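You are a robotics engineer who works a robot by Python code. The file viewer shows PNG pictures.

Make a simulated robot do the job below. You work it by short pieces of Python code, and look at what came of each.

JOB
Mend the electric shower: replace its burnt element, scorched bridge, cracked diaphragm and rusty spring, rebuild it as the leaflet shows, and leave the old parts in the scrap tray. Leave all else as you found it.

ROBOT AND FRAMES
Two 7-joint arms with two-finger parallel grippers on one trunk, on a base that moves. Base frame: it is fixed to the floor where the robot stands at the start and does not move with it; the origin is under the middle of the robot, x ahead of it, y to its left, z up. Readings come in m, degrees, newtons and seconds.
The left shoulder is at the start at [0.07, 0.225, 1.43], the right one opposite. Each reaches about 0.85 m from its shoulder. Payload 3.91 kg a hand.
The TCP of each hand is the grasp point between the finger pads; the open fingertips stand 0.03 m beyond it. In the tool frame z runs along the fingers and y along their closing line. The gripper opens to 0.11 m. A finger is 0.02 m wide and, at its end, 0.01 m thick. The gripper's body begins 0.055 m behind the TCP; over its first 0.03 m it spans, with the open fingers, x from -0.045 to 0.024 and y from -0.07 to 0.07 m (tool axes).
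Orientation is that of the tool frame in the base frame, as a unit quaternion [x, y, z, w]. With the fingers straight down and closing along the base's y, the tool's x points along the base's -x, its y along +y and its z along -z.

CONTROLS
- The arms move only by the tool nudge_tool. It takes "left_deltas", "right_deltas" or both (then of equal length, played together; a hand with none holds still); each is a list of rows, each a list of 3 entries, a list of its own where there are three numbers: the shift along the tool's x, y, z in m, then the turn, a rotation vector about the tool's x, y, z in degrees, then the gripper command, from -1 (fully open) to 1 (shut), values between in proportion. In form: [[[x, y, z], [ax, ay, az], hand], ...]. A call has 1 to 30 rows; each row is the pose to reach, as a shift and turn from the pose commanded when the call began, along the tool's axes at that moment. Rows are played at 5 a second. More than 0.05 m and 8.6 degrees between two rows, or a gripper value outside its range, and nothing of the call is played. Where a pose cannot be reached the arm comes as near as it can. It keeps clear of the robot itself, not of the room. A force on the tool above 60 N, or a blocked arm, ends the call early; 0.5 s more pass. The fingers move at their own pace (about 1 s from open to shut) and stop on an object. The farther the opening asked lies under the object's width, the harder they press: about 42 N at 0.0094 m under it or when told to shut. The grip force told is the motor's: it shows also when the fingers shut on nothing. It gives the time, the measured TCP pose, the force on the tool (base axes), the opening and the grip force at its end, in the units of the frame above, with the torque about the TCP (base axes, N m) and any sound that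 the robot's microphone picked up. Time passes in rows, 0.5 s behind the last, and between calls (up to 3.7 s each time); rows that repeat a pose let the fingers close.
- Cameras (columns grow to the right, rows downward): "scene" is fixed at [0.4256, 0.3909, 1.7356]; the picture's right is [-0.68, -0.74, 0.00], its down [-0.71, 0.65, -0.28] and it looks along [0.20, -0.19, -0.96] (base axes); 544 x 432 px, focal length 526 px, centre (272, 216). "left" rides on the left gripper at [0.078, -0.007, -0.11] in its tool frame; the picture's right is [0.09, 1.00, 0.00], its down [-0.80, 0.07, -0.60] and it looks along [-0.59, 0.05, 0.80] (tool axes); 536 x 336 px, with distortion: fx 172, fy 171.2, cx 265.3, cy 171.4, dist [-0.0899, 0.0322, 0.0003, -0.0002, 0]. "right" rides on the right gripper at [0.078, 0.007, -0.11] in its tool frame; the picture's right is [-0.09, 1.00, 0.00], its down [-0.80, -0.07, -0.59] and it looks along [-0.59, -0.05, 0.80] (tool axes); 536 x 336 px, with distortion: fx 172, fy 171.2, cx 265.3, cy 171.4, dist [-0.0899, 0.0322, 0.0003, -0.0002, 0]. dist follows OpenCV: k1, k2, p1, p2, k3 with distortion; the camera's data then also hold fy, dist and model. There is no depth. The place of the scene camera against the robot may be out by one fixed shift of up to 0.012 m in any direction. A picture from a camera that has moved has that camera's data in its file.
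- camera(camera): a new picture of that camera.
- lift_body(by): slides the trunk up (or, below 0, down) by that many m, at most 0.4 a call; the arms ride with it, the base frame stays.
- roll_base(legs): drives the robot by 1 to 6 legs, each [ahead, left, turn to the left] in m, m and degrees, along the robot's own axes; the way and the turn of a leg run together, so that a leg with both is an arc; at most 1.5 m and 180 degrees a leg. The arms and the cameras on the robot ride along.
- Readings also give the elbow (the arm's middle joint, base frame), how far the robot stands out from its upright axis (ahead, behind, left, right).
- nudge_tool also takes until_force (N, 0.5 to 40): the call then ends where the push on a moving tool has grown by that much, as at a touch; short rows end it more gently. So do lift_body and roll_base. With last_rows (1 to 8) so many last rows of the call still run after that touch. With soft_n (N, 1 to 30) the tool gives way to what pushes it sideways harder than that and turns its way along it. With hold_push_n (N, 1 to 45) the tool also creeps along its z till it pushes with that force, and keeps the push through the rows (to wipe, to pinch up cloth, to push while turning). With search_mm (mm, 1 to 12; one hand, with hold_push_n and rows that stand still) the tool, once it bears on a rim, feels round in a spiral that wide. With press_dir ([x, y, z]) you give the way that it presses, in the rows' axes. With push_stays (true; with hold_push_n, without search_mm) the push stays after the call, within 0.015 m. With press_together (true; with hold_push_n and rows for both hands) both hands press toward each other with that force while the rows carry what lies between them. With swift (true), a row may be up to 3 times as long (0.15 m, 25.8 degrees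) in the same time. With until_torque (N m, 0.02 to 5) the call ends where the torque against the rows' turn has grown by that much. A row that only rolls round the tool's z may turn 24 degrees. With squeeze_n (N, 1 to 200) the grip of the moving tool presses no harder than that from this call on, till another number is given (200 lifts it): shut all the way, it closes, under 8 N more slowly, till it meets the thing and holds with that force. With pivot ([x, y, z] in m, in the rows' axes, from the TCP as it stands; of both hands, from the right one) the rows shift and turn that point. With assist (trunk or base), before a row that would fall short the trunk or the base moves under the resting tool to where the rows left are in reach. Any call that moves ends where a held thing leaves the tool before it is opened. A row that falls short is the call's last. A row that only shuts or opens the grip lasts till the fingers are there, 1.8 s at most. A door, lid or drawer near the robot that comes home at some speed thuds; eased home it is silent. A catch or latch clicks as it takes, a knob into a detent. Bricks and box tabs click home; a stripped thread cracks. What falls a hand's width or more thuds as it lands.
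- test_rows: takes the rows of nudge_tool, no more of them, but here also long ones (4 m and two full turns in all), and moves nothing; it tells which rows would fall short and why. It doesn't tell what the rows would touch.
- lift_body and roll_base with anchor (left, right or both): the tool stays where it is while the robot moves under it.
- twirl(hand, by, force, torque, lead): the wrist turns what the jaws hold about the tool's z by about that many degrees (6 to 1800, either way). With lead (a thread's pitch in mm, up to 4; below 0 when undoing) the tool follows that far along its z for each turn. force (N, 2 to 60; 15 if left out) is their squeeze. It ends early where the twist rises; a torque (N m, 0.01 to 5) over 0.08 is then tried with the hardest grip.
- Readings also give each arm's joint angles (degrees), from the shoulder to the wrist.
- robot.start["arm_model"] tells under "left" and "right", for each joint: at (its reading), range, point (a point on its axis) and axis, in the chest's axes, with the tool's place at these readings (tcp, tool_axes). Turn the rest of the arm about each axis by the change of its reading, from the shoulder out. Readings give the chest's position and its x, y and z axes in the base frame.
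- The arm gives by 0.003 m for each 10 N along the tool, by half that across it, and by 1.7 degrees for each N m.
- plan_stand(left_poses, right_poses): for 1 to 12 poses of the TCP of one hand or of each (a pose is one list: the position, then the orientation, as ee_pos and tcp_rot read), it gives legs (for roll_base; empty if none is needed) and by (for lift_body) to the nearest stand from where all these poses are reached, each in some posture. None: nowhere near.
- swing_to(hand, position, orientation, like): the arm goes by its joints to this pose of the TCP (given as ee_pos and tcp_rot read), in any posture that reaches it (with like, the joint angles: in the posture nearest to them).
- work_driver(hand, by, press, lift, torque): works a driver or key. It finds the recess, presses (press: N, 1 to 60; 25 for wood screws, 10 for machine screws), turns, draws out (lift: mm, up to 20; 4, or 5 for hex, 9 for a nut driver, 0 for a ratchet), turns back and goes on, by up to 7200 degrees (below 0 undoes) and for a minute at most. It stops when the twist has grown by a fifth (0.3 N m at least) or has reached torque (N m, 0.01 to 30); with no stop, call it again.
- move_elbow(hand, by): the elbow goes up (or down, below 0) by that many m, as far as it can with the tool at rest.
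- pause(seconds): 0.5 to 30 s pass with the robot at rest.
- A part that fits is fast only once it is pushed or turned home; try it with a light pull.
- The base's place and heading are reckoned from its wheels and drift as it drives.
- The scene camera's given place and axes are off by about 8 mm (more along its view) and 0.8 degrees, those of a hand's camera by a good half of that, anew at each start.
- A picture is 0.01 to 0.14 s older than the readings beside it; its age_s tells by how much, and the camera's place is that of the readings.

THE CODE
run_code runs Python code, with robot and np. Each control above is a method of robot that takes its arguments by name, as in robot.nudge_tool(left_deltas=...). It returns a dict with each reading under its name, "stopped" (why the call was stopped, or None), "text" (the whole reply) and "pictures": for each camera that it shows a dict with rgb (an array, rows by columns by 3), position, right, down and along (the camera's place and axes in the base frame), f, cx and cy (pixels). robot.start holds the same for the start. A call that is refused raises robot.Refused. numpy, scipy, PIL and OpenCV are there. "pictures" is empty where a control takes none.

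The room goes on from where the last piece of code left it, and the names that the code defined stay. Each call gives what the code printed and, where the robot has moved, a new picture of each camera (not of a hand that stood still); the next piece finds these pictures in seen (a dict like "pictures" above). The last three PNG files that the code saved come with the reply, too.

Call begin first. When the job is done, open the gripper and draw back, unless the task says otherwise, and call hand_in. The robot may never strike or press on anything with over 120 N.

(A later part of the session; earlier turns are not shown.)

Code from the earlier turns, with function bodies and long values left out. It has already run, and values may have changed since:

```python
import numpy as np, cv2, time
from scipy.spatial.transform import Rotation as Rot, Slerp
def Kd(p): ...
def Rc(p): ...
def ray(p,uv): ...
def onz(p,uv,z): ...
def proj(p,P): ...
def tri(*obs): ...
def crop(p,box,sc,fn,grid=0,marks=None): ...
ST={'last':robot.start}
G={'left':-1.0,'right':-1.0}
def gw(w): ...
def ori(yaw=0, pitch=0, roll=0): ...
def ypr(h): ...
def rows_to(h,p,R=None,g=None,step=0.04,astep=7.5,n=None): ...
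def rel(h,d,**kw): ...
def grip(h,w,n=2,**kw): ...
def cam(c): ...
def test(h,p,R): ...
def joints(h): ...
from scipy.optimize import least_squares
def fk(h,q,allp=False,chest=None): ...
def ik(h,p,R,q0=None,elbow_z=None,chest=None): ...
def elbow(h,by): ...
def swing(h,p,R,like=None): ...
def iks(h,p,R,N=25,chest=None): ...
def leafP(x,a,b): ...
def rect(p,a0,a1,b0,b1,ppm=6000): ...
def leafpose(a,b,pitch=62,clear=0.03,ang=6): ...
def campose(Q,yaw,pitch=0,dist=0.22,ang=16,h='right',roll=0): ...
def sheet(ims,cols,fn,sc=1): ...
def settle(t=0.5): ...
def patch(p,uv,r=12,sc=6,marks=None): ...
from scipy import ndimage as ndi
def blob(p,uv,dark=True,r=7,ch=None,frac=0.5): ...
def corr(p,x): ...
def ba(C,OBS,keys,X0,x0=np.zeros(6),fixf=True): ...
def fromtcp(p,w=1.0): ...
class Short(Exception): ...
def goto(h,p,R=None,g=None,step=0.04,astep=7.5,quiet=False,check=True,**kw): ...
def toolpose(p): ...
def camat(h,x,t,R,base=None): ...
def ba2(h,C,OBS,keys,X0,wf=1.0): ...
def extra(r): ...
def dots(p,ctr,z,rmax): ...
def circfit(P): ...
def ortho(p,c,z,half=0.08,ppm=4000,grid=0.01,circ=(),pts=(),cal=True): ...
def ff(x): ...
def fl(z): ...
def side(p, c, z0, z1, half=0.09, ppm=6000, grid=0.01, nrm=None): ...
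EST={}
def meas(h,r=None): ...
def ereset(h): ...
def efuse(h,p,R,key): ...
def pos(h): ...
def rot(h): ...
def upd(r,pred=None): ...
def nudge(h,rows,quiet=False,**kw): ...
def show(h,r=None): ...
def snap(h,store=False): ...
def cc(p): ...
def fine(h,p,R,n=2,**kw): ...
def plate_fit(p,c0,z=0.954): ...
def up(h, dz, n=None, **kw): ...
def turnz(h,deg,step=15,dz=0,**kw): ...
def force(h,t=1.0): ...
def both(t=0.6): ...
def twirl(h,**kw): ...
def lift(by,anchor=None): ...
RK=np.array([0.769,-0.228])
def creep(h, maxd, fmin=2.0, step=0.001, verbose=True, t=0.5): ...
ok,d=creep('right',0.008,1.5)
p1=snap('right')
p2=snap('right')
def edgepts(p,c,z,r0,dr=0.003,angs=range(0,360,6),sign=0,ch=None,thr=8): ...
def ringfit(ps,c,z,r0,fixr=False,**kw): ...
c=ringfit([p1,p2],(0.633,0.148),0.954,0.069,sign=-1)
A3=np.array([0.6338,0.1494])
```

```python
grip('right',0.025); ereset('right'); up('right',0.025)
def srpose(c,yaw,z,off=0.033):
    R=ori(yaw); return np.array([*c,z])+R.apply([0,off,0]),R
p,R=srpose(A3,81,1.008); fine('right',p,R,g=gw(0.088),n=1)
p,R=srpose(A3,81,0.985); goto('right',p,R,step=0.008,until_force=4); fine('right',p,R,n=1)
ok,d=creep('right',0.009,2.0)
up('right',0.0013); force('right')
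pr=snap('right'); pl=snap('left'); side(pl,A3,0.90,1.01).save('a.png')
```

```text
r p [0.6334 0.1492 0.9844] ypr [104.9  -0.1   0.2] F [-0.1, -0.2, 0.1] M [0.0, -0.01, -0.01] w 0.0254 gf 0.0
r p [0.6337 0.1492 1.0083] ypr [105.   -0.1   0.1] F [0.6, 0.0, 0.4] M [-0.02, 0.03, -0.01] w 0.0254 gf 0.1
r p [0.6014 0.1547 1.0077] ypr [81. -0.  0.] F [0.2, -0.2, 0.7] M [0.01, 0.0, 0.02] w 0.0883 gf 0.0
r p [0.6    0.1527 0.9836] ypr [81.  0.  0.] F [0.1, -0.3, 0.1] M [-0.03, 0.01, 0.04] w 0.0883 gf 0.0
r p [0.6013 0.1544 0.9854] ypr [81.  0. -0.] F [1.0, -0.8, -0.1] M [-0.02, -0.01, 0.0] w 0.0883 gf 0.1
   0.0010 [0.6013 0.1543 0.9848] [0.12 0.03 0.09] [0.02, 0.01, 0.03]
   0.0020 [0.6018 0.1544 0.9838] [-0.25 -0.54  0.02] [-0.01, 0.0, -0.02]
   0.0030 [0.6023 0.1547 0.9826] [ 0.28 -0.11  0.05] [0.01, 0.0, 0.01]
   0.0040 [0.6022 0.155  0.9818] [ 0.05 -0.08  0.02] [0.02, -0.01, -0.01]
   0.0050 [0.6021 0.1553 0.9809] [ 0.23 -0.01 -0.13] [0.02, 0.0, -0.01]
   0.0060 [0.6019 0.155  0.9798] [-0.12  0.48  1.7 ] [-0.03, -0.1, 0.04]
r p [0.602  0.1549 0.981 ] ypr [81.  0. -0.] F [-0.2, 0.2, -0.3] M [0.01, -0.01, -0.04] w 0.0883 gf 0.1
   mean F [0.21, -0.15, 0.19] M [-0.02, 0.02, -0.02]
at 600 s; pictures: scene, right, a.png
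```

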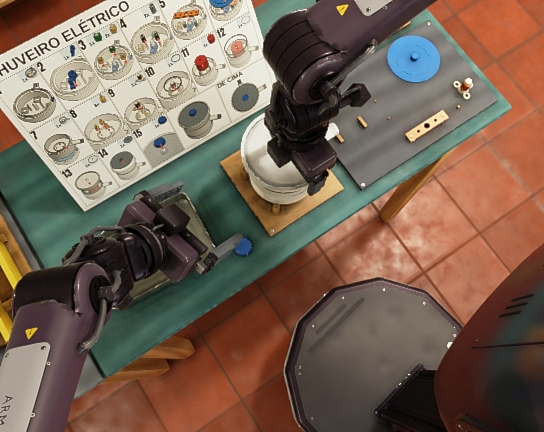

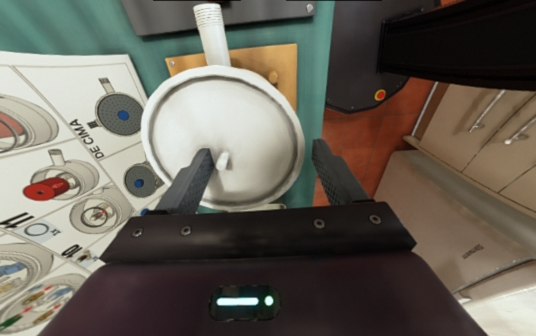

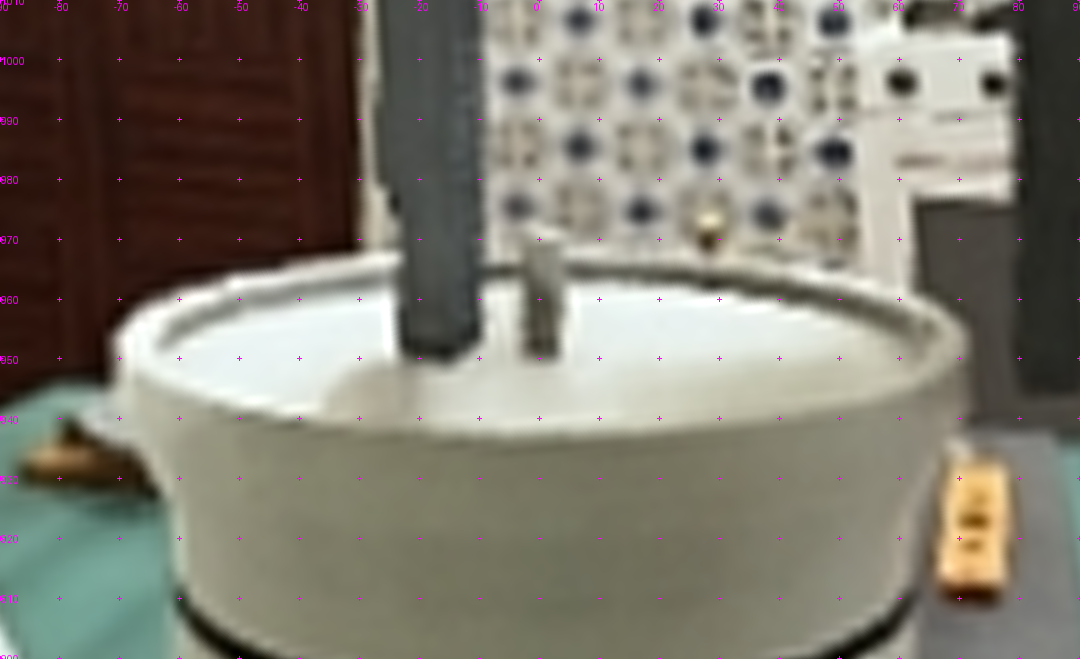

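```python
def arc(h,deg,a,step=2.0,dz=0,**kw):
    # turn anticlockwise (seen from above) by deg about the vertical through tool point a
    n=int(np.ceil(abs(deg)/step)); rows=[]; a=np.array(a,float); ax=rot(h).inv().apply([0,0,1.])
    for i in range(1,n+1):
        rv=ax*deg*i/n; d=a-Rot.from_rotvec(rv,degrees=True).apply(a)+ax*dz*i/n; rows.append([d.tolist(),rv.tolist(),G[h]])
    return nudge(h,rows,**kw)
def axtq(h,c,t=0.6):
    r=settle(t); F=np.array(r[h+'_mean force']); M=np.array(r[h+'_moment']); d=np.array(r[h+'_ee_pos'])[:2]-np.array(c)[:2]
    T=M[2]+d[0]*F[1]-d[1]*F[0]; print('   yaw %.1f z %.4f'%(ypr(h)[0],r[h+'_ee_pos'][2]),'F',F,'M',M,'Taxis %.2f'%T,'w',r[h+'_grip_width']); return T,F
grip('right',0.0,n=3,squeeze_n=60); axtq('right',A3)
for k in range(10):
    arc('right',2,[0,-0.033,0],step=1,quiet=True); T,F=axtq('right',A3)
    if abs(T)>1.3: break
pr=snap('right'); ortho(pr,(0.633,0.13),0.90,0.11,3500).save('a.png')
```

```text
r p [0.602  0.1549 0.9808] ypr [81.  0.  0.] F [-1.5, -0.3, 1.5] M [-0.12, 0.12, -0.04] w 0.0729 gf 42.1
   yaw 81.0 z 0.9807 F [-1.58 -0.69  1.75] M [-0.13  0.11 -0.05] Taxis -0.02 w 0.0729
   yaw 81.5 z 0.9819 F [-2.96  1.65  2.26] M [ 0.05 -0.01 -0.8 ] Taxis -0.84 w 0.0729
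   yaw 83.4 z 0.9815 F [-3.08  0.86  1.76] M [ 0.03  0.   -0.83] Taxis -0.85 w 0.0729
   yaw 85.4 z 0.9820 F [-3.91  1.21  4.  ] M [ 0.1   0.1  -0.82] Taxis -0.85 w 0.0729
   yaw 87.4 z 0.9822 F [-3.37  1.57  1.72] M [ 0.15  0.13 -0.8 ] Taxis -0.85 w 0.0729
   yaw 89.4 z 0.9813 F [-5.    1.34  2.67] M [ 0.13  0.25 -0.75] Taxis -0.79 w 0.0729
   yaw 91.4 z 0.9815 F [-4.72  0.36  4.36] M [ 0.08  0.11 -0.75] Taxis -0.76 w 0.0729
   yaw 93.4 z 0.9816 F [-2.74  0.53  0.93] M [ 0.09  0.12 -0.6 ] Taxis -0.62 w 0.0726
   yaw 95.5 z 0.9812 F [-3.04  0.07  0.02] M [-0.02  0.25 -0.56] Taxis -0.57 w 0.0726
   yaw 97.6 z 0.9816 F [-4.43 -0.08  1.82] M [ 0.1   0.19 -0.51] Taxis -0.52 w 0.0729
   yaw 99.7 z 0.9811 F [-4.04  0.07  2.1 ] M [-0.06  0.18 -0.42] Taxis -0.44 w 0.0726
at 615 s; pictures: scene, right, a.png
```

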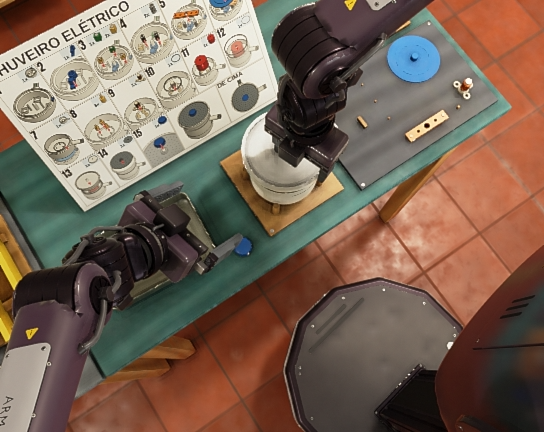

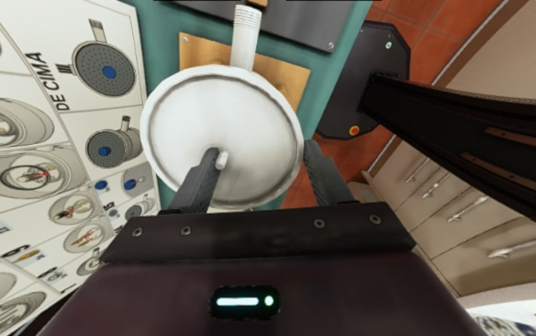

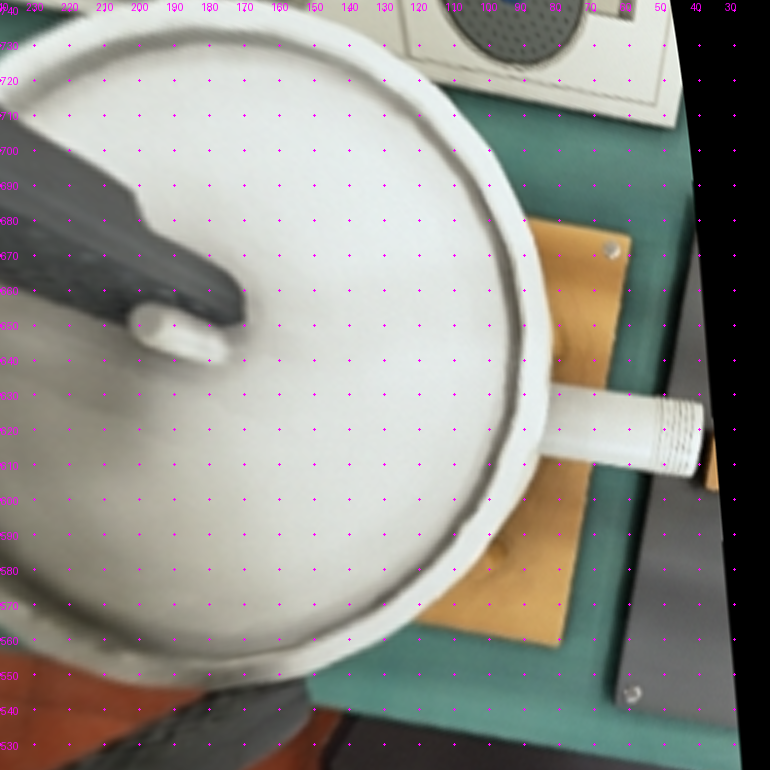

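```python
tot=20
for d in (5,5,5,10,15,20,20,20):
    r=arc('right',d,[0,-0.033,0],step=2.5,quiet=True); tot+=d; T,F=axtq('right',A3)
    if abs(T)>1.0 or abs(F[2])>9: break
print(tot)
pl=snap('left'); side(pl,A3,0.86,1.0).save('a.png')
```

```text
yaw 104.9 z 0.9815 F [-4.24  0.21  1.72] M [ 0.03  0.32 -0.22] Taxis -0.27 w 0.0726
   yaw 110.9 z 0.9811 F [-3.92  0.12  3.08] M [-0.02  0.17 -0.07] Taxis -0.11 w 0.0726
   yaw 116.0 z 0.9817 F [-3.52  2.    1.42] M [ 0.17  0.19 -0.01] Taxis -0.12 w 0.0726
   yaw 126.0 z 0.9811 F [-3.1   1.53  1.61] M [0.14 0.15 0.01] Taxis -0.09 w 0.0726
   yaw 140.9 z 0.9820 F [-2.97  0.56  1.7 ] M [ 0.14  0.16 -0.02] Taxis -0.10 w 0.0723
   yaw 161.0 z 0.9831 F [-2.96  0.81  1.65] M [ 0.19  0.15 -0.02] Taxis -0.12 w 0.0723
   yaw -178.9 z 0.9827 F [-3.18 -2.34  5.47] M [-0.06  0.08  0.  ] Taxis -0.11 w 0.0723
   yaw -159.0 z 0.9809 F [-1.84 -2.19  3.37] M [0.07 0.06 0.  ] Taxis -0.08 w 0.0723
120
at 630 s; pictures: scene, right, a.png
```

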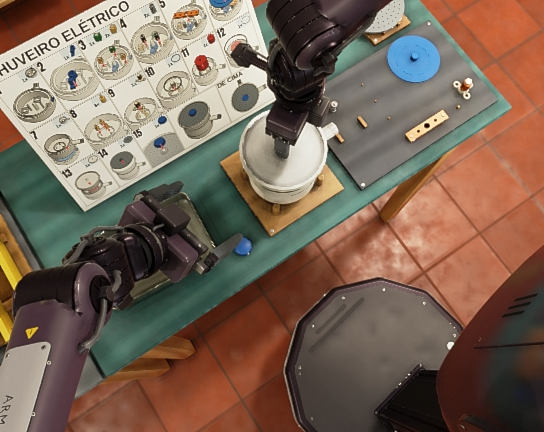

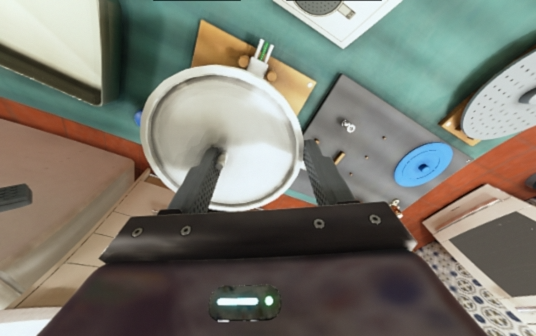

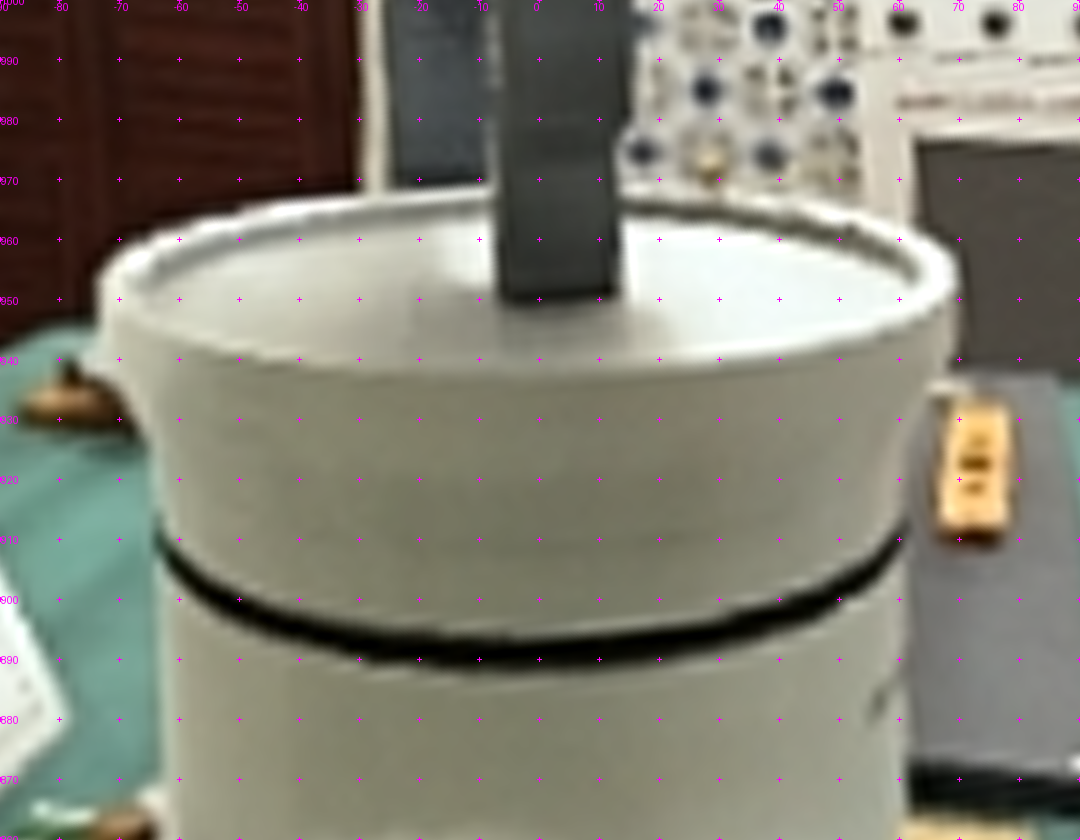

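```python
def stroke(h,deg,c,a,inc=20,bias=-2.5,Tmax=0.6,free_dz=None,verbose=True):
    done=0; sg=np.sign(deg); T,F=axtq(h,c); log=[]
    while done<abs(deg)-1e-6:
        d=min(inc,abs(deg)-done); corr=np.array([F[0]*0.00006,F[1]*0.00006,np.clip((F[2]-bias)*0.0002,-0.001,0.001)])
        n=int(np.ceil(d/4)); rows=[]; aa=np.array(a,float); Ri=rot(h).inv(); ax=Ri.apply([0,0,1.])
        for i in range(1,n+1):
            rv=ax*sg*d*i/n; dd=aa-Rot.from_rotvec(rv,degrees=True).apply(aa)+Ri.apply(corr)*i/n; rows.append([dd.tolist(),rv.tolist(),G[h]])
        r=nudge(h,rows,quiet=True); done+=d; T,F=axtq(h,c); log.append((done,ST['last'][h+'_ee_pos'][2],F[2],T))
        if abs(T)>Tmax or r['stopped']: break
    return done*sg,log
d,log=stroke('right',120,A3,[0,-0.033,0],bias=-3.0); tot+=d; print(tot,joints('right'))
pl=snap('left'); side(pl,A3,0.86,1.0).save('a.png')
```

```text
yaw -159.0 z 0.9809 F [-1.78 -2.09  3.5 ] M [ 0.05  0.06 -0.02] Taxis -0.10 w 0.0723
   yaw -139.1 z 0.9826 F [-1.26 -2.27  1.97] M [-0.05  0.07  0.02] Taxis -0.06 w 0.0723
   yaw -119.0 z 0.9829 F [-2.18 -1.16 -2.95] M [-0.15  0.09 -0.04] Taxis -0.11 w 0.0723
   yaw -98.9 z 0.9827 F [-0.74 -1.41 -0.87] M [-0.03  0.07  0.03] Taxis -0.02 w 0.0723
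   yaw -79.0 z 0.9830 F [ 0.36 -0.44 -3.34] M [-0.03 -0.14 -0.05] Taxis -0.07 w 0.0723
   yaw -59.0 z 0.9839 F [ 0.79 -2.2   2.29] M [-0.13  0.09  0.  ] Taxis -0.08 w 0.0723
   yaw -39.1 z 0.9828 F [ 0.38 -2.27 -0.4 ] M [-0.22  0.06 -0.01] Taxis -0.07 w 0.0723
240 [95.2, -0.9, -135.4, 79.9, -45.3, 11.6, -147.1]
at 643 s; pictures: scene, right, a.png
```

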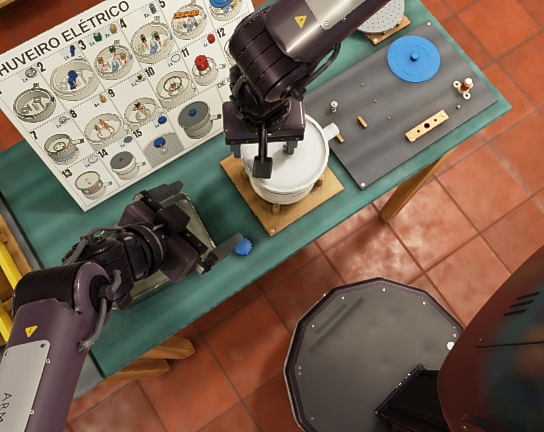

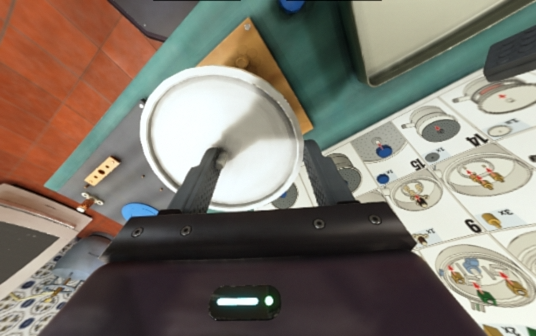

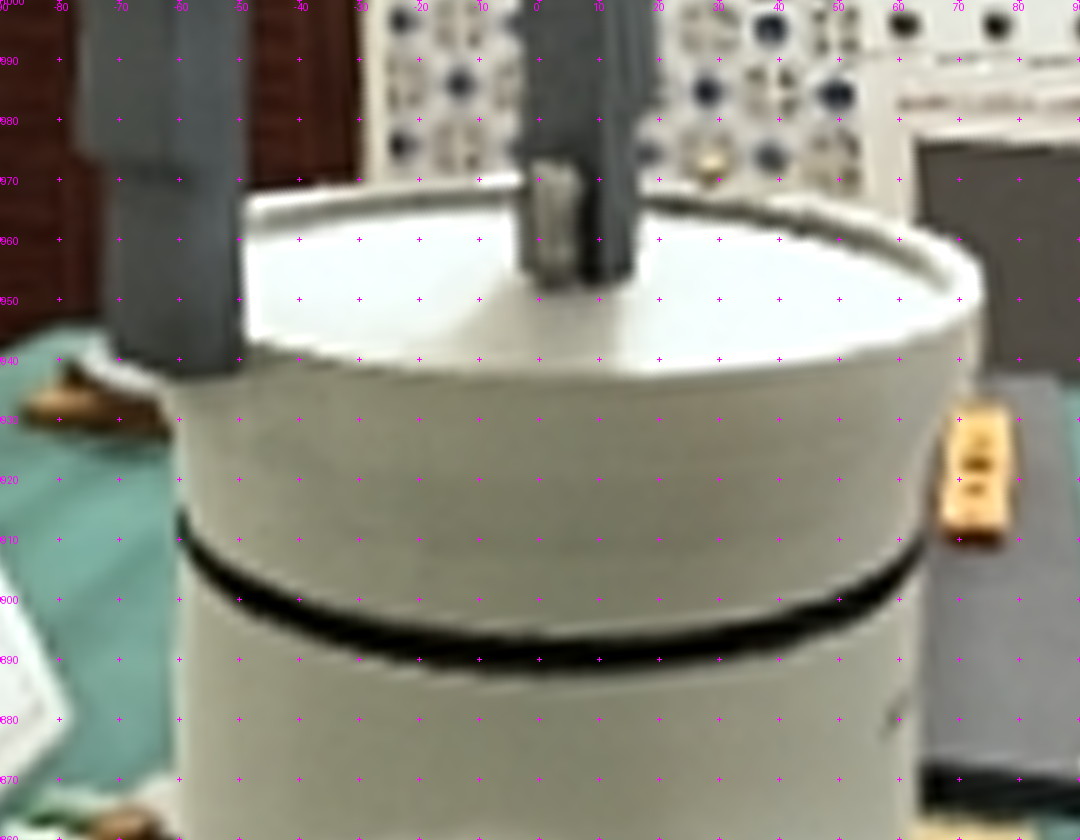

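```python
def regrip(h,back,c,z,off=0.033,wopen=0.088,sq=60):
    grip(h,wopen,quiet=True); ereset(h); up(h,0.003,quiet=True); y0=ypr(h)[0]
    n=int(np.ceil(abs(back)/200))
    for i in range(n): arc(h,back/n,[0,-off,0],step=8,quiet=True)
    R=ori(y0+back); p=np.array([*c,z])+R.apply([0,off,0]); fine(h,p+[0,0,0.002],R,n=1); fine(h,p,R,n=1)
    grip(h,0.0,n=3,squeeze_n=sq); print(joints(h))
A3=np.array([0.6335,0.149])
regrip('right',-300,A3,0.9832)
d,log=stroke('right',300,A3,[0,-0.033,0],bias=-3.0); tot+=d; print(tot,joints('right'))
pl=snap('left'); side(pl,A3,0.86,1.0).save('a.png')
```

```text
r p [0.6218 0.1798 0.9847] ypr [20.8  0.   0. ] F [-0.7, -0.8, -0.2] M [-0.01, -0.01, 0.02] w 0.0876 gf 0.0
r p [0.6213 0.1796 0.9833] ypr [20.8  0.1  0. ] F [0.6, 0.5, 0.9] M [-0.01, -0.01, 0.0] w 0.0876 gf 0.1
r p [0.6212 0.1795 0.9835] ypr [20.8  0.   0.1] F [-1.1, -1.0, -0.3] M [0.15, 0.2, -0.01] w 0.0722 gf 41.8
[71.3, 12.0, -99.1, 79.5, -73.5, -15.8, 135.9]
   yaw 20.8 z 0.9841 F [-0.81 -0.15 -0.05] M [0.13 0.15 0.  ] Taxis 0.03 w 0.0722
   yaw 40.7 z 0.9834 F [-0.49 -0.42  0.05] M [ 0.07 -0.06 -0.11] Taxis -0.09 w 0.0722
   yaw 60.6 z 0.9830 F [0.8  0.24 0.27] M [ 0.17  0.06 -0.02] Taxis -0.04 w 0.0722
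   yaw 80.6 z 0.9829 F [-0.02 -1.21 -2.73] M [-0.05  0.12 -0.05] Taxis -0.01 w 0.0722
   yaw 100.6 z 0.9846 F [ 0.36 -1.21  0.2 ] M [ 0.02  0.08 -0.07] Taxis -0.03 w 0.0722
   yaw 120.6 z 0.9841 F [-0.77  0.4  -3.88] M [-0.05  0.24 -0.03] Taxis -0.06 w 0.0722
   yaw 140.6 z 0.9833 F [-0.98  0.13 -3.66] M [-0.12  0.19 -0.03] Taxis -0.06 w 0.0722
   yaw 160.6 z 0.9845 F [-0.08  0.68 -4.26] M [-0.06  0.07  0.03] Taxis 0.02 w 0.0722
   yaw -179.5 z 0.9830 F [ 1.55 -0.12 -3.23] M [-0.22 -0.17 -0.12] Taxis -0.07 w 0.0722
   yaw -159.3 z 0.9836 F [ 0.42  1.75 -0.54] M [ 0.05 -0.05 -0.04] Taxis -0.01 w 0.0722
   yaw -139.2 z 0.9830 F [-1.32  2.03 -3.3 ] M [ 0.12  0.03 -0.08] Taxis -0.07 w 0.0722
   yaw -119.3 z 0.9852 F [-1.82  2.54 -2.57] M [ 0.1   0.12 -0.14] Taxis -0.10 w 0.0722
   yaw -99.3 z 0.9843 F [-1.54  2.22 -3.89] M [ 0.13  0.06 -0.13] Taxis -0.07 w 0.0722
   yaw -79.4 z 0.9848 F [-0.68 -0.59 -3.43] M [ 0.   -0.09 -0.09] Taxis -0.10 w 0.0722
   yaw -59.4 z 0.9847 F [-1.36  0.91 -0.83] M [ 0.04  0.01 -0.07] Taxis -0.02 w 0.0722
   yaw -39.4 z 0.9864 F [-2.23  1.73 -0.63] M [ 0.15  0.1  -0.16] Taxis -0.07 w 0.0722
540 [94.4, -0.1, -134.6, 79.3, -46.0, 12.0, -148.4]
at 687 s; pictures: scene, a.png
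```

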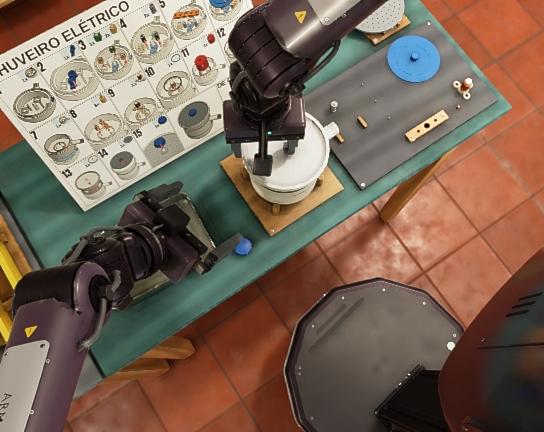

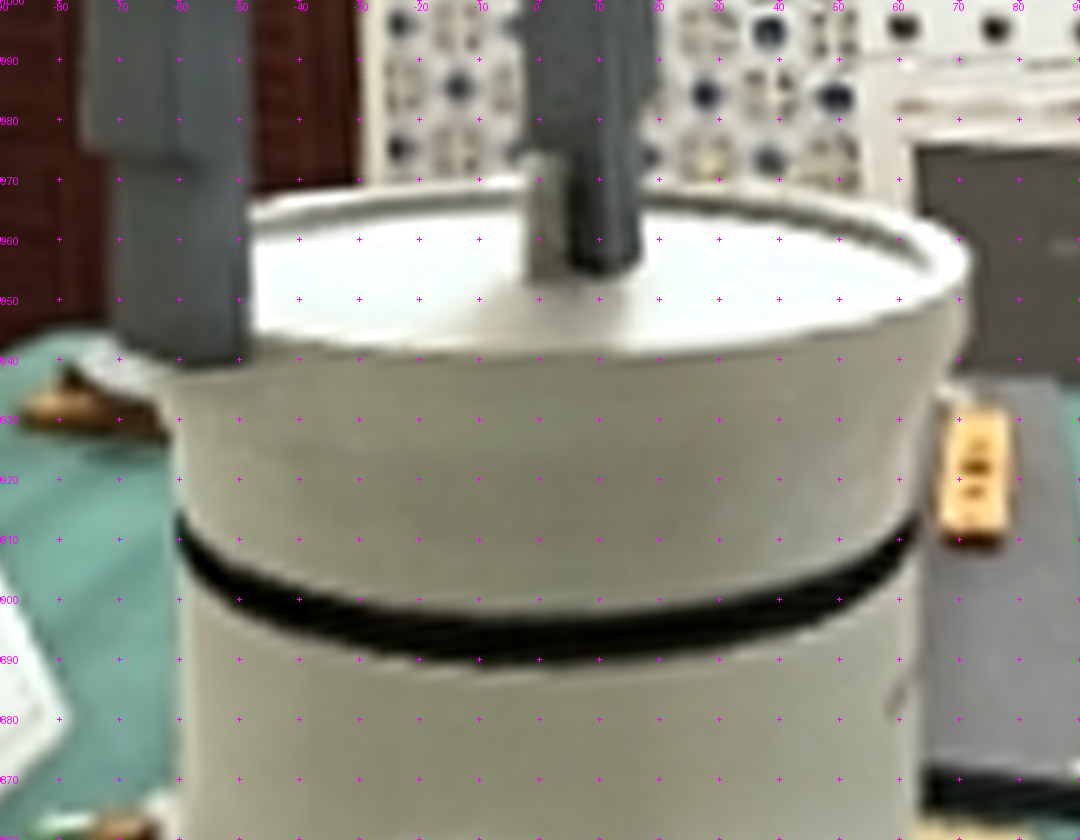

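```python
def pulltest(h,c,d=0.002):
    up(h,d,quiet=True); T,F=axtq(h,c); return F[2]
f=pulltest('right',A3,0.002)
if f<-3.5:
    up('right',-0.002,quiet=True); axtq('right',A3)
    regrip('right',-300,A3,0.9848)
    d,log=stroke('right',300,A3,[0,-0.033,0],bias=-3.0,inc=25); tot+=d; print(tot,joints('right'))
pl=snap('left'); side(pl,A3,0.86,1.0).save('a.png')
```

```text
yaw -39.4 z 0.9866 F [-1.09 -0.36 -6.3 ] M [ 0.15  0.11 -0.13] Taxis -0.11 w 0.0722
   yaw -39.4 z 0.9864 F [-0.92  0.03 -1.15] M [ 0.07 -0.01 -0.09] Taxis -0.07 w 0.0722
r p [0.621  0.1801 0.99  ] ypr [20.8 -0.  -0.1] F [-0.4, -0.7, 0.6] M [-0.02, 0.04, 0.01] w 0.0883 gf 0.1
r p [0.6221 0.1799 0.9846] ypr [20.8  0.   0. ] F [-0.4, 0.0, 0.2] M [0.01, 0.02, 0.05] w 0.0883 gf 0.0
r p [0.6223 0.1804 0.9846] ypr [20.8  0.   0. ] F [0.0, 0.9, 2.3] M [0.04, -0.03, -0.02] w 0.0723 gf 41.6
[72.7, 11.4, -101.4, 79.1, -71.9, -14.0, 136.3]
   yaw 20.8 z 0.9847 F [0.34 1.1  2.39] M [ 0.02 -0.05  0.01] Taxis -0.01 w 0.0723
   yaw 45.7 z 0.9835 F [-1.56  2.11 -3.94] M [ 0.25  0.23 -0.04] Taxis -0.05 w 0.0723
   yaw 70.6 z 0.9841 F [-2.51  0.83 -0.96] M [ 0.15  0.24 -0.12] Taxis -0.12 w 0.0723
   yaw 95.6 z 0.9839 F [-2.53  1.54 -0.76] M [ 0.13  0.24 -0.06] Taxis -0.12 w 0.0723
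   yaw 120.6 z 0.9849 F [-2.23  1.4  -4.02] M [ 0.05  0.42 -0.02] Taxis -0.10 w 0.0723
   yaw 145.7 z 0.9852 F [-2.82  0.97  1.26] M [0.15 0.15 0.02] Taxis -0.08 w 0.0723
   yaw 170.8 z 0.9852 F [-1.93  2.04 -3.18] M [ 0.2   0.18 -0.02] Taxis -0.09 w 0.0723
   yaw -164.1 z 0.9867 F [-1.55  1.06 -3.82] M [0.09 0.08 0.02] Taxis -0.02 w 0.0723
   yaw -139.3 z 0.9869 F [-0.43 -1.82 -1.15] M [-0.07  0.03  0.02] Taxis -0.03 w 0.0723
   yaw -114.2 z 0.9863 F [-1.85 -1.73 -1.27] M [-0.14  0.09  0.12] Taxis 0.04 w 0.0723
   yaw -89.3 z 0.9883 F [-0.51  0.2  -0.72] M [ 0.   -0.02  0.01] Taxis 0.02 w 0.0723
   yaw -64.2 z 0.9878 F [ 0.24 -0.13 -1.01] M [ 0.01 -0.04  0.04] Taxis 0.03 w 0.0723
   yaw -39.3 z 0.9879 F [-0.01 -0.09 -1.07] M [ 0.   -0.01  0.01] Taxis 0.01 w 0.0723
840 [94.9, 0.7, -133.9, 80.9, -46.1, 10.4, -147.7]
at 732 s; pictures: scene, right, a.png
```

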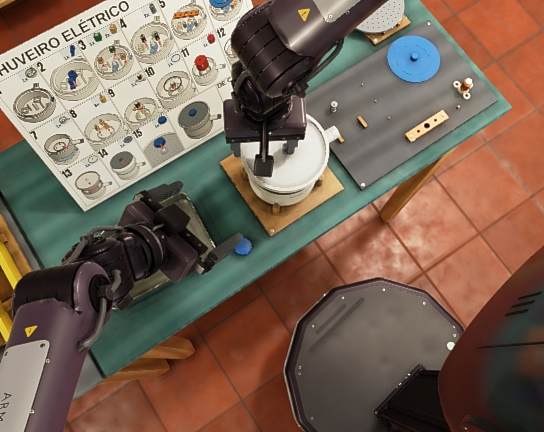

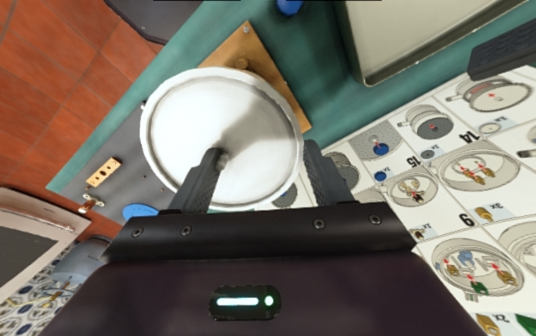

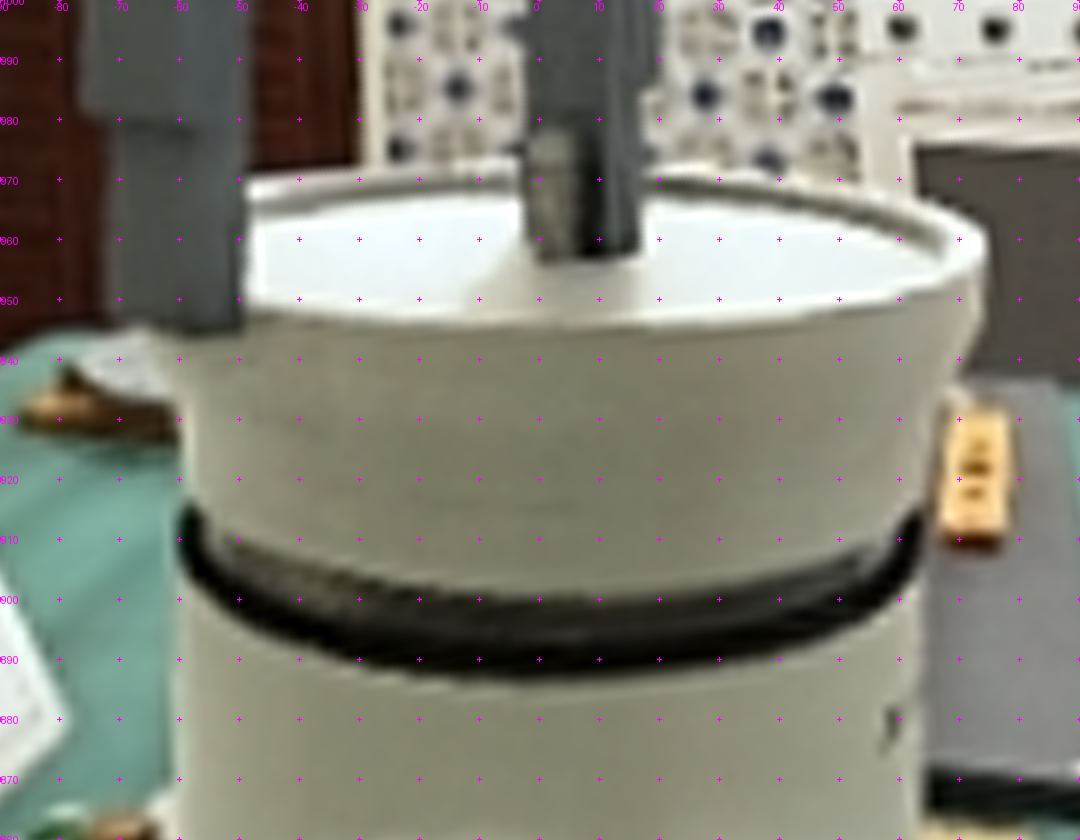

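```python
SP_off=(pos('right'),rot('right'))
up('right',0.012,until_force=4); force('right'); up('right',0.04,until_force=5); force('right')
pl=snap('left'); side(pl,A3,0.86,1.03).save('a.png')
```

```text
r p [0.6549 0.1754 0.9977] ypr [-39.2  -0.    1. ] F [0.7, -0.3, -0.5] M [0.02, 0.02, 0.01] w 0.0723 gf 41.8
   mean F [-0.03, 0.15, -1.16] M [0.0, -0.02, -0.02]
r p [0.6554 0.1742 1.0384] ypr [-39.2  -0.    1. ] F [0.8, -0.9, -1.9] M [0.02, -0.01, -0.01] w 0.0723 gf 41.6
   mean F [-0.09, -0.21, -0.75] M [0.05, -0.02, -0.01]
at 739 s; pictures: scene, right, a.png
```

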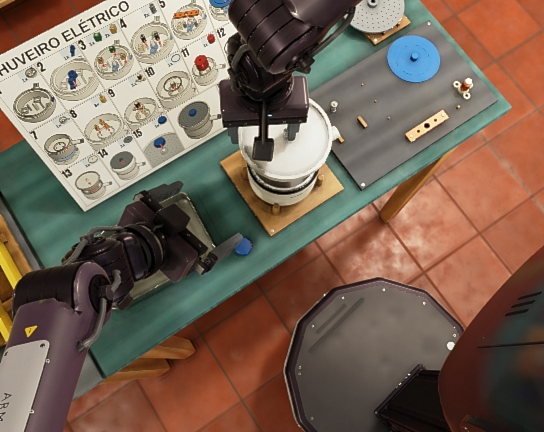

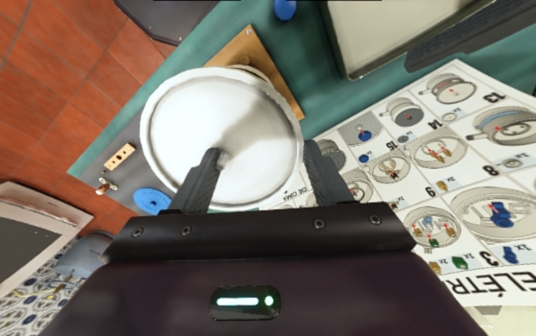

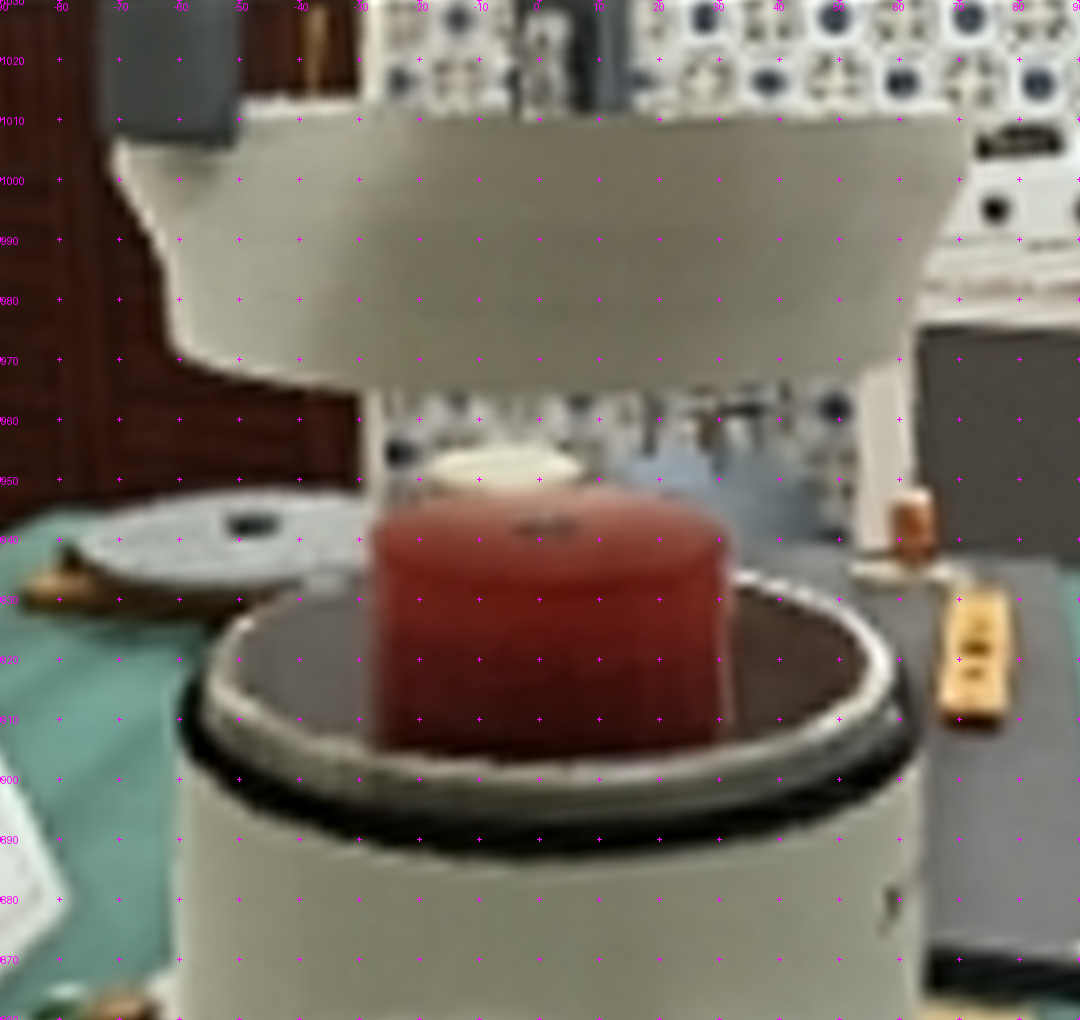

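```python
arc('right',-120,[0,-0.033,0],step=6); arc('right',-120,[0,-0.033,0],step=6)
SPK=np.array([0.80,-0.078])
p,R=srpose((0.68,-0.06),81,1.04); goto('right',p,R,step=0.025)
p,R=srpose(SPK,81,1.03); goto('right',p,R,step=0.025)
lift(-0.11,'left')
p,R=srpose(SPK,81,0.895); fine('right',p,R,step=0.015,n=1); print(joints('right'))
pl=snap('left'); pr=snap('right')
ok,d=creep('right',0.016,1.8,step=0.0015)
```

```text
r p [0.6446 0.1186 1.0393] ypr [-159.2    0.1    1.1] F [0.1, 0.5, -1.7] M [-0.06, -0.01, 0.01] w 0.0723 gf 41.5
r p [0.602  0.1541 1.0397] ypr [80.6  0.1  1.1] F [0.7, 0.2, -0.8] M [0.02, 0.0, 0.02] w 0.0723 gf 41.5
r p [ 0.6475 -0.0541  1.0391] ypr [81.2  0.2  0.1] F [-0.1, 0.3, -1.3] M [-0.01, 0.04, 0.01] w 0.0723 gf 41.5
r p [ 0.7672 -0.0754  1.0319] ypr [81.2 -0.   0.1] F [0.3, 0.7, -0.1] M [-0.01, 0.05, 0.02] w 0.0723 gf 41.6
l p [0.6295 0.3291 1.0017] ypr [-85.   45.2  -0.4] F [-0.4, -0.3, 0.4] M [0.04, 0.03, 0.0] w 0.1103 gf 0.1
r p [ 0.7677 -0.0749  0.9228] ypr [81.2 -0.1  0.2] F [0.6, 0.0, -1.2] M [0.03, 0.04, 0.02] w 0.0723 gf 41.6
[-0.814, 0.126]
r p [ 0.7677 -0.0726  0.8948] ypr [80.9  0.  -0.1] F [0.0, -0.5, -1.6] M [0.0, 0.04, 0.01] w 0.0723 gf 41.8
[84.0, 28.2, -114.8, 57.4, -63.1, 9.6, 42.1]
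   0.0015 [ 0.7681 -0.0728  0.8933] [ 0.14 -0.26 -0.71] [0.03, 0.0, 0.03]
   0.0030 [ 0.7683 -0.0725  0.8917] [ 0.04  0.16 -0.86] [-0.03, 0.02, -0.01]
   0.0045 [ 0.7683 -0.0723  0.8899] [ 0.11 -0.36 -0.74] [0.0, 0.04, 0.02]
   0.0060 [ 0.7682 -0.072   0.8883] [ 0.15 -0.27 -0.61] [0.01, 0.05, 0.0]
   0.0075 [ 0.7685 -0.0718  0.8866] [-0.54  0.23 -1.07] [-0.01, -0.02, -0.01]
   0.0090 [ 0.7685 -0.0719  0.8851] [ 0.03 -0.19 -1.15] [-0.01, 0.03, -0.01]
   0.0105 [ 0.7686 -0.0721  0.8836] [ 0.42 -0.34 -1.02] [0.03, 0.05, -0.02]
   0.0120 [ 0.7686 -0.0722  0.8824] [ 0.58 -0.48  1.66] [-0.04, 0.06, 0.0]
at 765 s; pictures: scene, right
```

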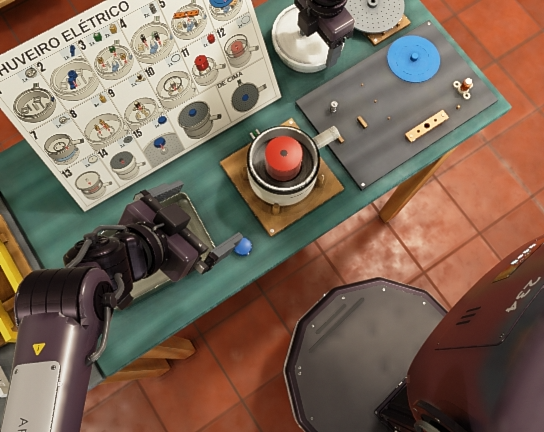

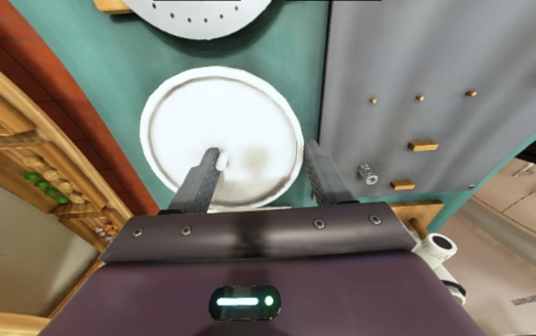

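```python
SPR=(pos('right'),rot('right'))
grip('right',0.09,n=3); ereset('right'); up('right',0.04); goto('right',[0.74,-0.07,0.96],ori(81),step=0.03)
lift(0.08,'left')
fine('right',[0.634,0.149,1.02],ori(81),g=gw(0.11)); p1=snap('right')
fine('right',[0.634,0.149,1.02],ori(171)); p2=snap('right')
c=ringfit([p1,p2],(0.634,0.149),0.941,0.029,ch=[1,-1,0],sign=-1,dr=0.004)
sheet([ortho(p,c,0.941,0.08,4700,circ=[tuple(c)]) for p in (p1,p2)],2,'a.png')
```

```text
r p [ 0.7686 -0.0721  0.8824] ypr [81. -0. -0.] F [-0.1, 0.0, -0.2] M [0.01, -0.02, -0.01] w 0.0902 gf 0.1
r p [ 0.7681 -0.0717  0.9221] ypr [81.1 -0.1 -0. ] F [-0.5, 0.4, -0.2] M [0.0, 0.01, -0.01] w 0.0902 gf 0.1
r p [ 0.7381 -0.0723  0.9604] ypr [81. -0. -0.] F [0.6, -0.5, 0.1] M [0.0, 0.01, -0.01] w 0.0902 gf 0.0
l p [0.6278 0.329  0.9996] ypr [-84.9  45.2  -0.5] F [-0.2, -0.4, -1.3] M [-0.01, -0.01, -0.01] w 0.1103 gf 0.1
r p [ 0.7393 -0.0724  1.0399] ypr [81.1 -0.1  0.1] F [-0.5, 0.0, -0.6] M [-0.01, 0.02, -0.01] w 0.0902 gf 0.1
[-0.894, 0.046]
r p [0.6368 0.1495 1.0204] ypr [80.9  0.1  0. ] F [-0.7, 0.1, 0.3] M [0.01, -0.01, -0.01] w 0.1098 gf 0.1
r p [0.6327 0.1514 1.021 ] ypr [171.   -0.    0.1] F [-0.1, 0.0, -0.2] M [0.01, -0.03, 0.03] w 0.1098 gf 0.1
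   ring [0.6332 0.1509 0.0298] 60 inl 55
   ring [0.6318 0.1518 0.0298] 60 inl 41
at 779 s; pictures: scene, right, a.png
```

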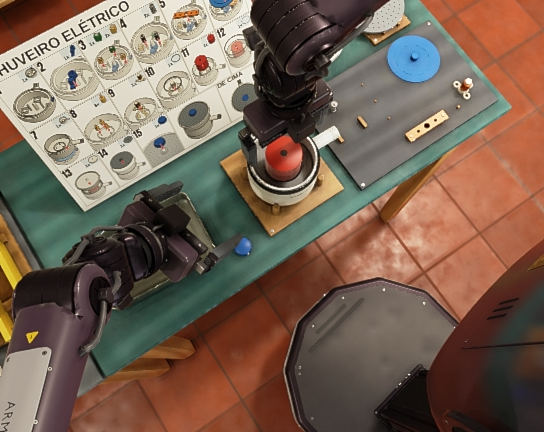

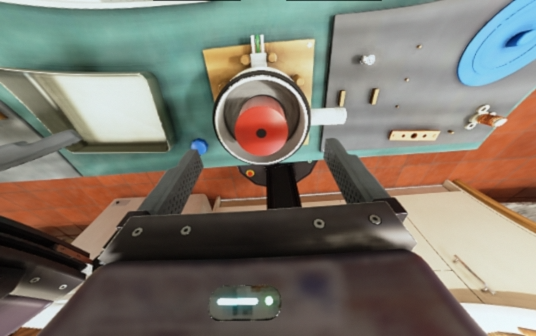

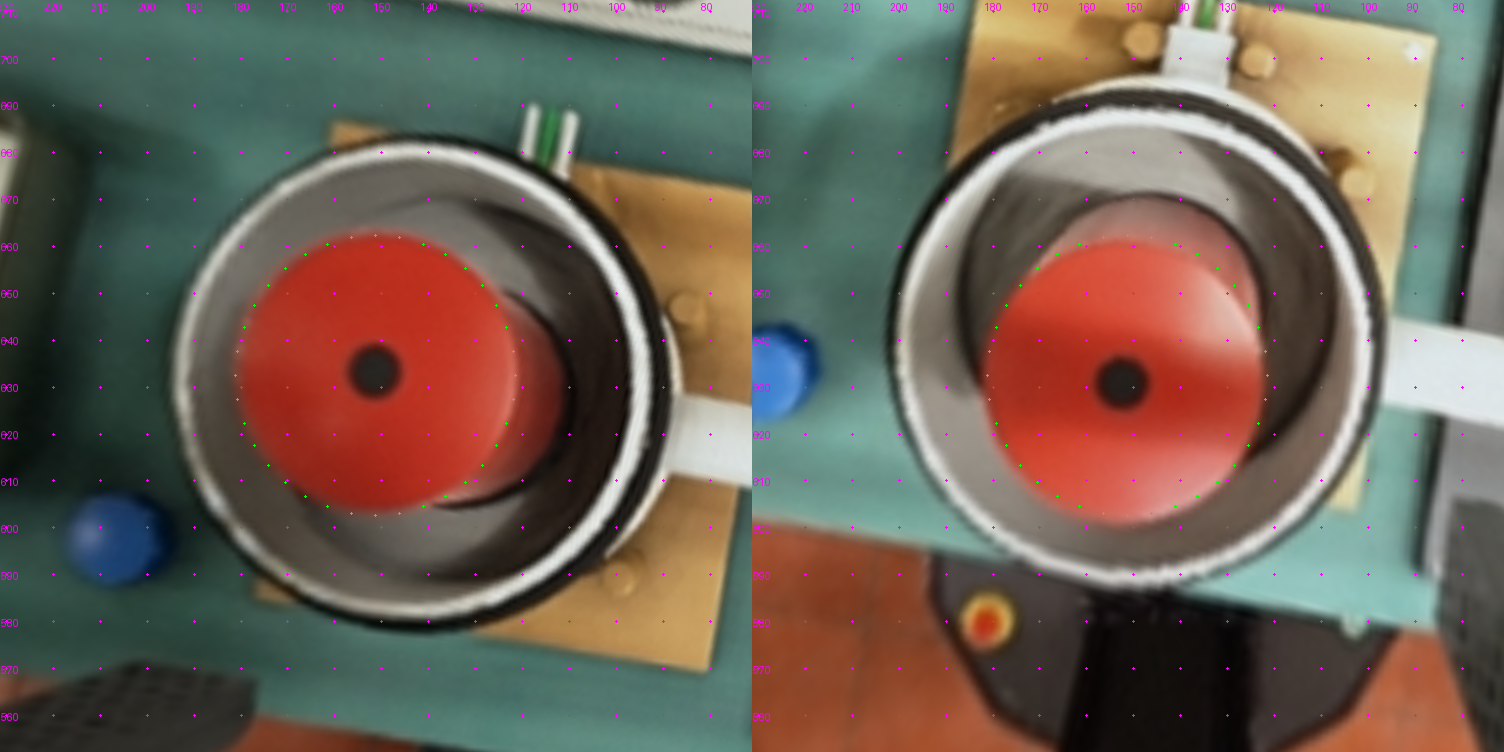

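```python
def fine(h,p,R,n=2,tol=0.0006,**kw):
    goto(h,p,R,quiet=True,**kw)
    for i in range(n+4):
        goto(h,p,R,quiet=True,check=False)
        if i>=n-1 and np.linalg.norm(pos(h)-p)<tol and EST[h]['v']<0.6: break
    show(h)
print(tri((cc(p1),proj(cc(p1),[0.6334,0.1515,0.941])),(cc(p2),proj(cc(p2),[0.6309,0.1523,0.941]))))
A4=np.array([0.633,0.151])
fine('right',[*A4,0.985],ori(81),g=gw(0.074)); p3=snap('right'); c=ringfit([p3],A4,0.942,0.029,ch=[1,-1,0],sign=-1,dr=0.004); print(joints('right'))
A4=(A4+c[:2])/2
goto('right',[*A4,0.957],ori(81),step=0.007,until_force=4); fine('right',[*A4,0.956],ori(81),n=1)
grip('right',0.0,n=3,squeeze_n=35); axtq('right',A4); CH0=(pos('right'),rot('right'))
f=pulltest('right',A4,0.002)
pl=snap('left'); side(pl,A4,0.82,1.0).save('a.png')
```

```text
(array([0.6327, 0.1511, 0.9439]), [0.0009, 0.0009])
r p [0.633  0.1509 0.9852] ypr [81.   0.  -0.1] F [0.5, -0.5, -0.9] M [-0.04, -0.02, -0.02] w 0.0741 gf 0.1
   ring [0.6322 0.1509 0.0296] 60 inl 52
[82.5, 16.3, -106.9, 87.4, -70.4, -6.9, 79.8]
r p [0.6331 0.1509 0.957 ] ypr [81.  -0.   0.1] F [-0.1, -0.5, -0.1] M [-0.01, -0.01, -0.01] w 0.0741 gf 0.1
r p [0.6331 0.1512 0.9562] ypr [81. -0.  0.] F [-0.1, 0.0, 0.1] M [-0.01, -0.02, 0.01] w 0.0741 gf 0.1
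r p [0.6332 0.1511 0.9558] ypr [81.1 -0.   0. ] F [-0.4, 0.8, -0.1] M [0.11, -0.07, -0.01] w 0.0592 gf 31.1
   yaw 81.1 z 0.9543 F [-0.24  0.38  0.13] M [ 0.05 -0.09 -0.01] Taxis -0.01 w 0.0592
   yaw 81.1 z 0.9558 F [-0.09  0.02 -2.97] M [0.   0.04 0.02] Taxis 0.02 w 0.0592
at 789 s; pictures: scene, right, a.png
```

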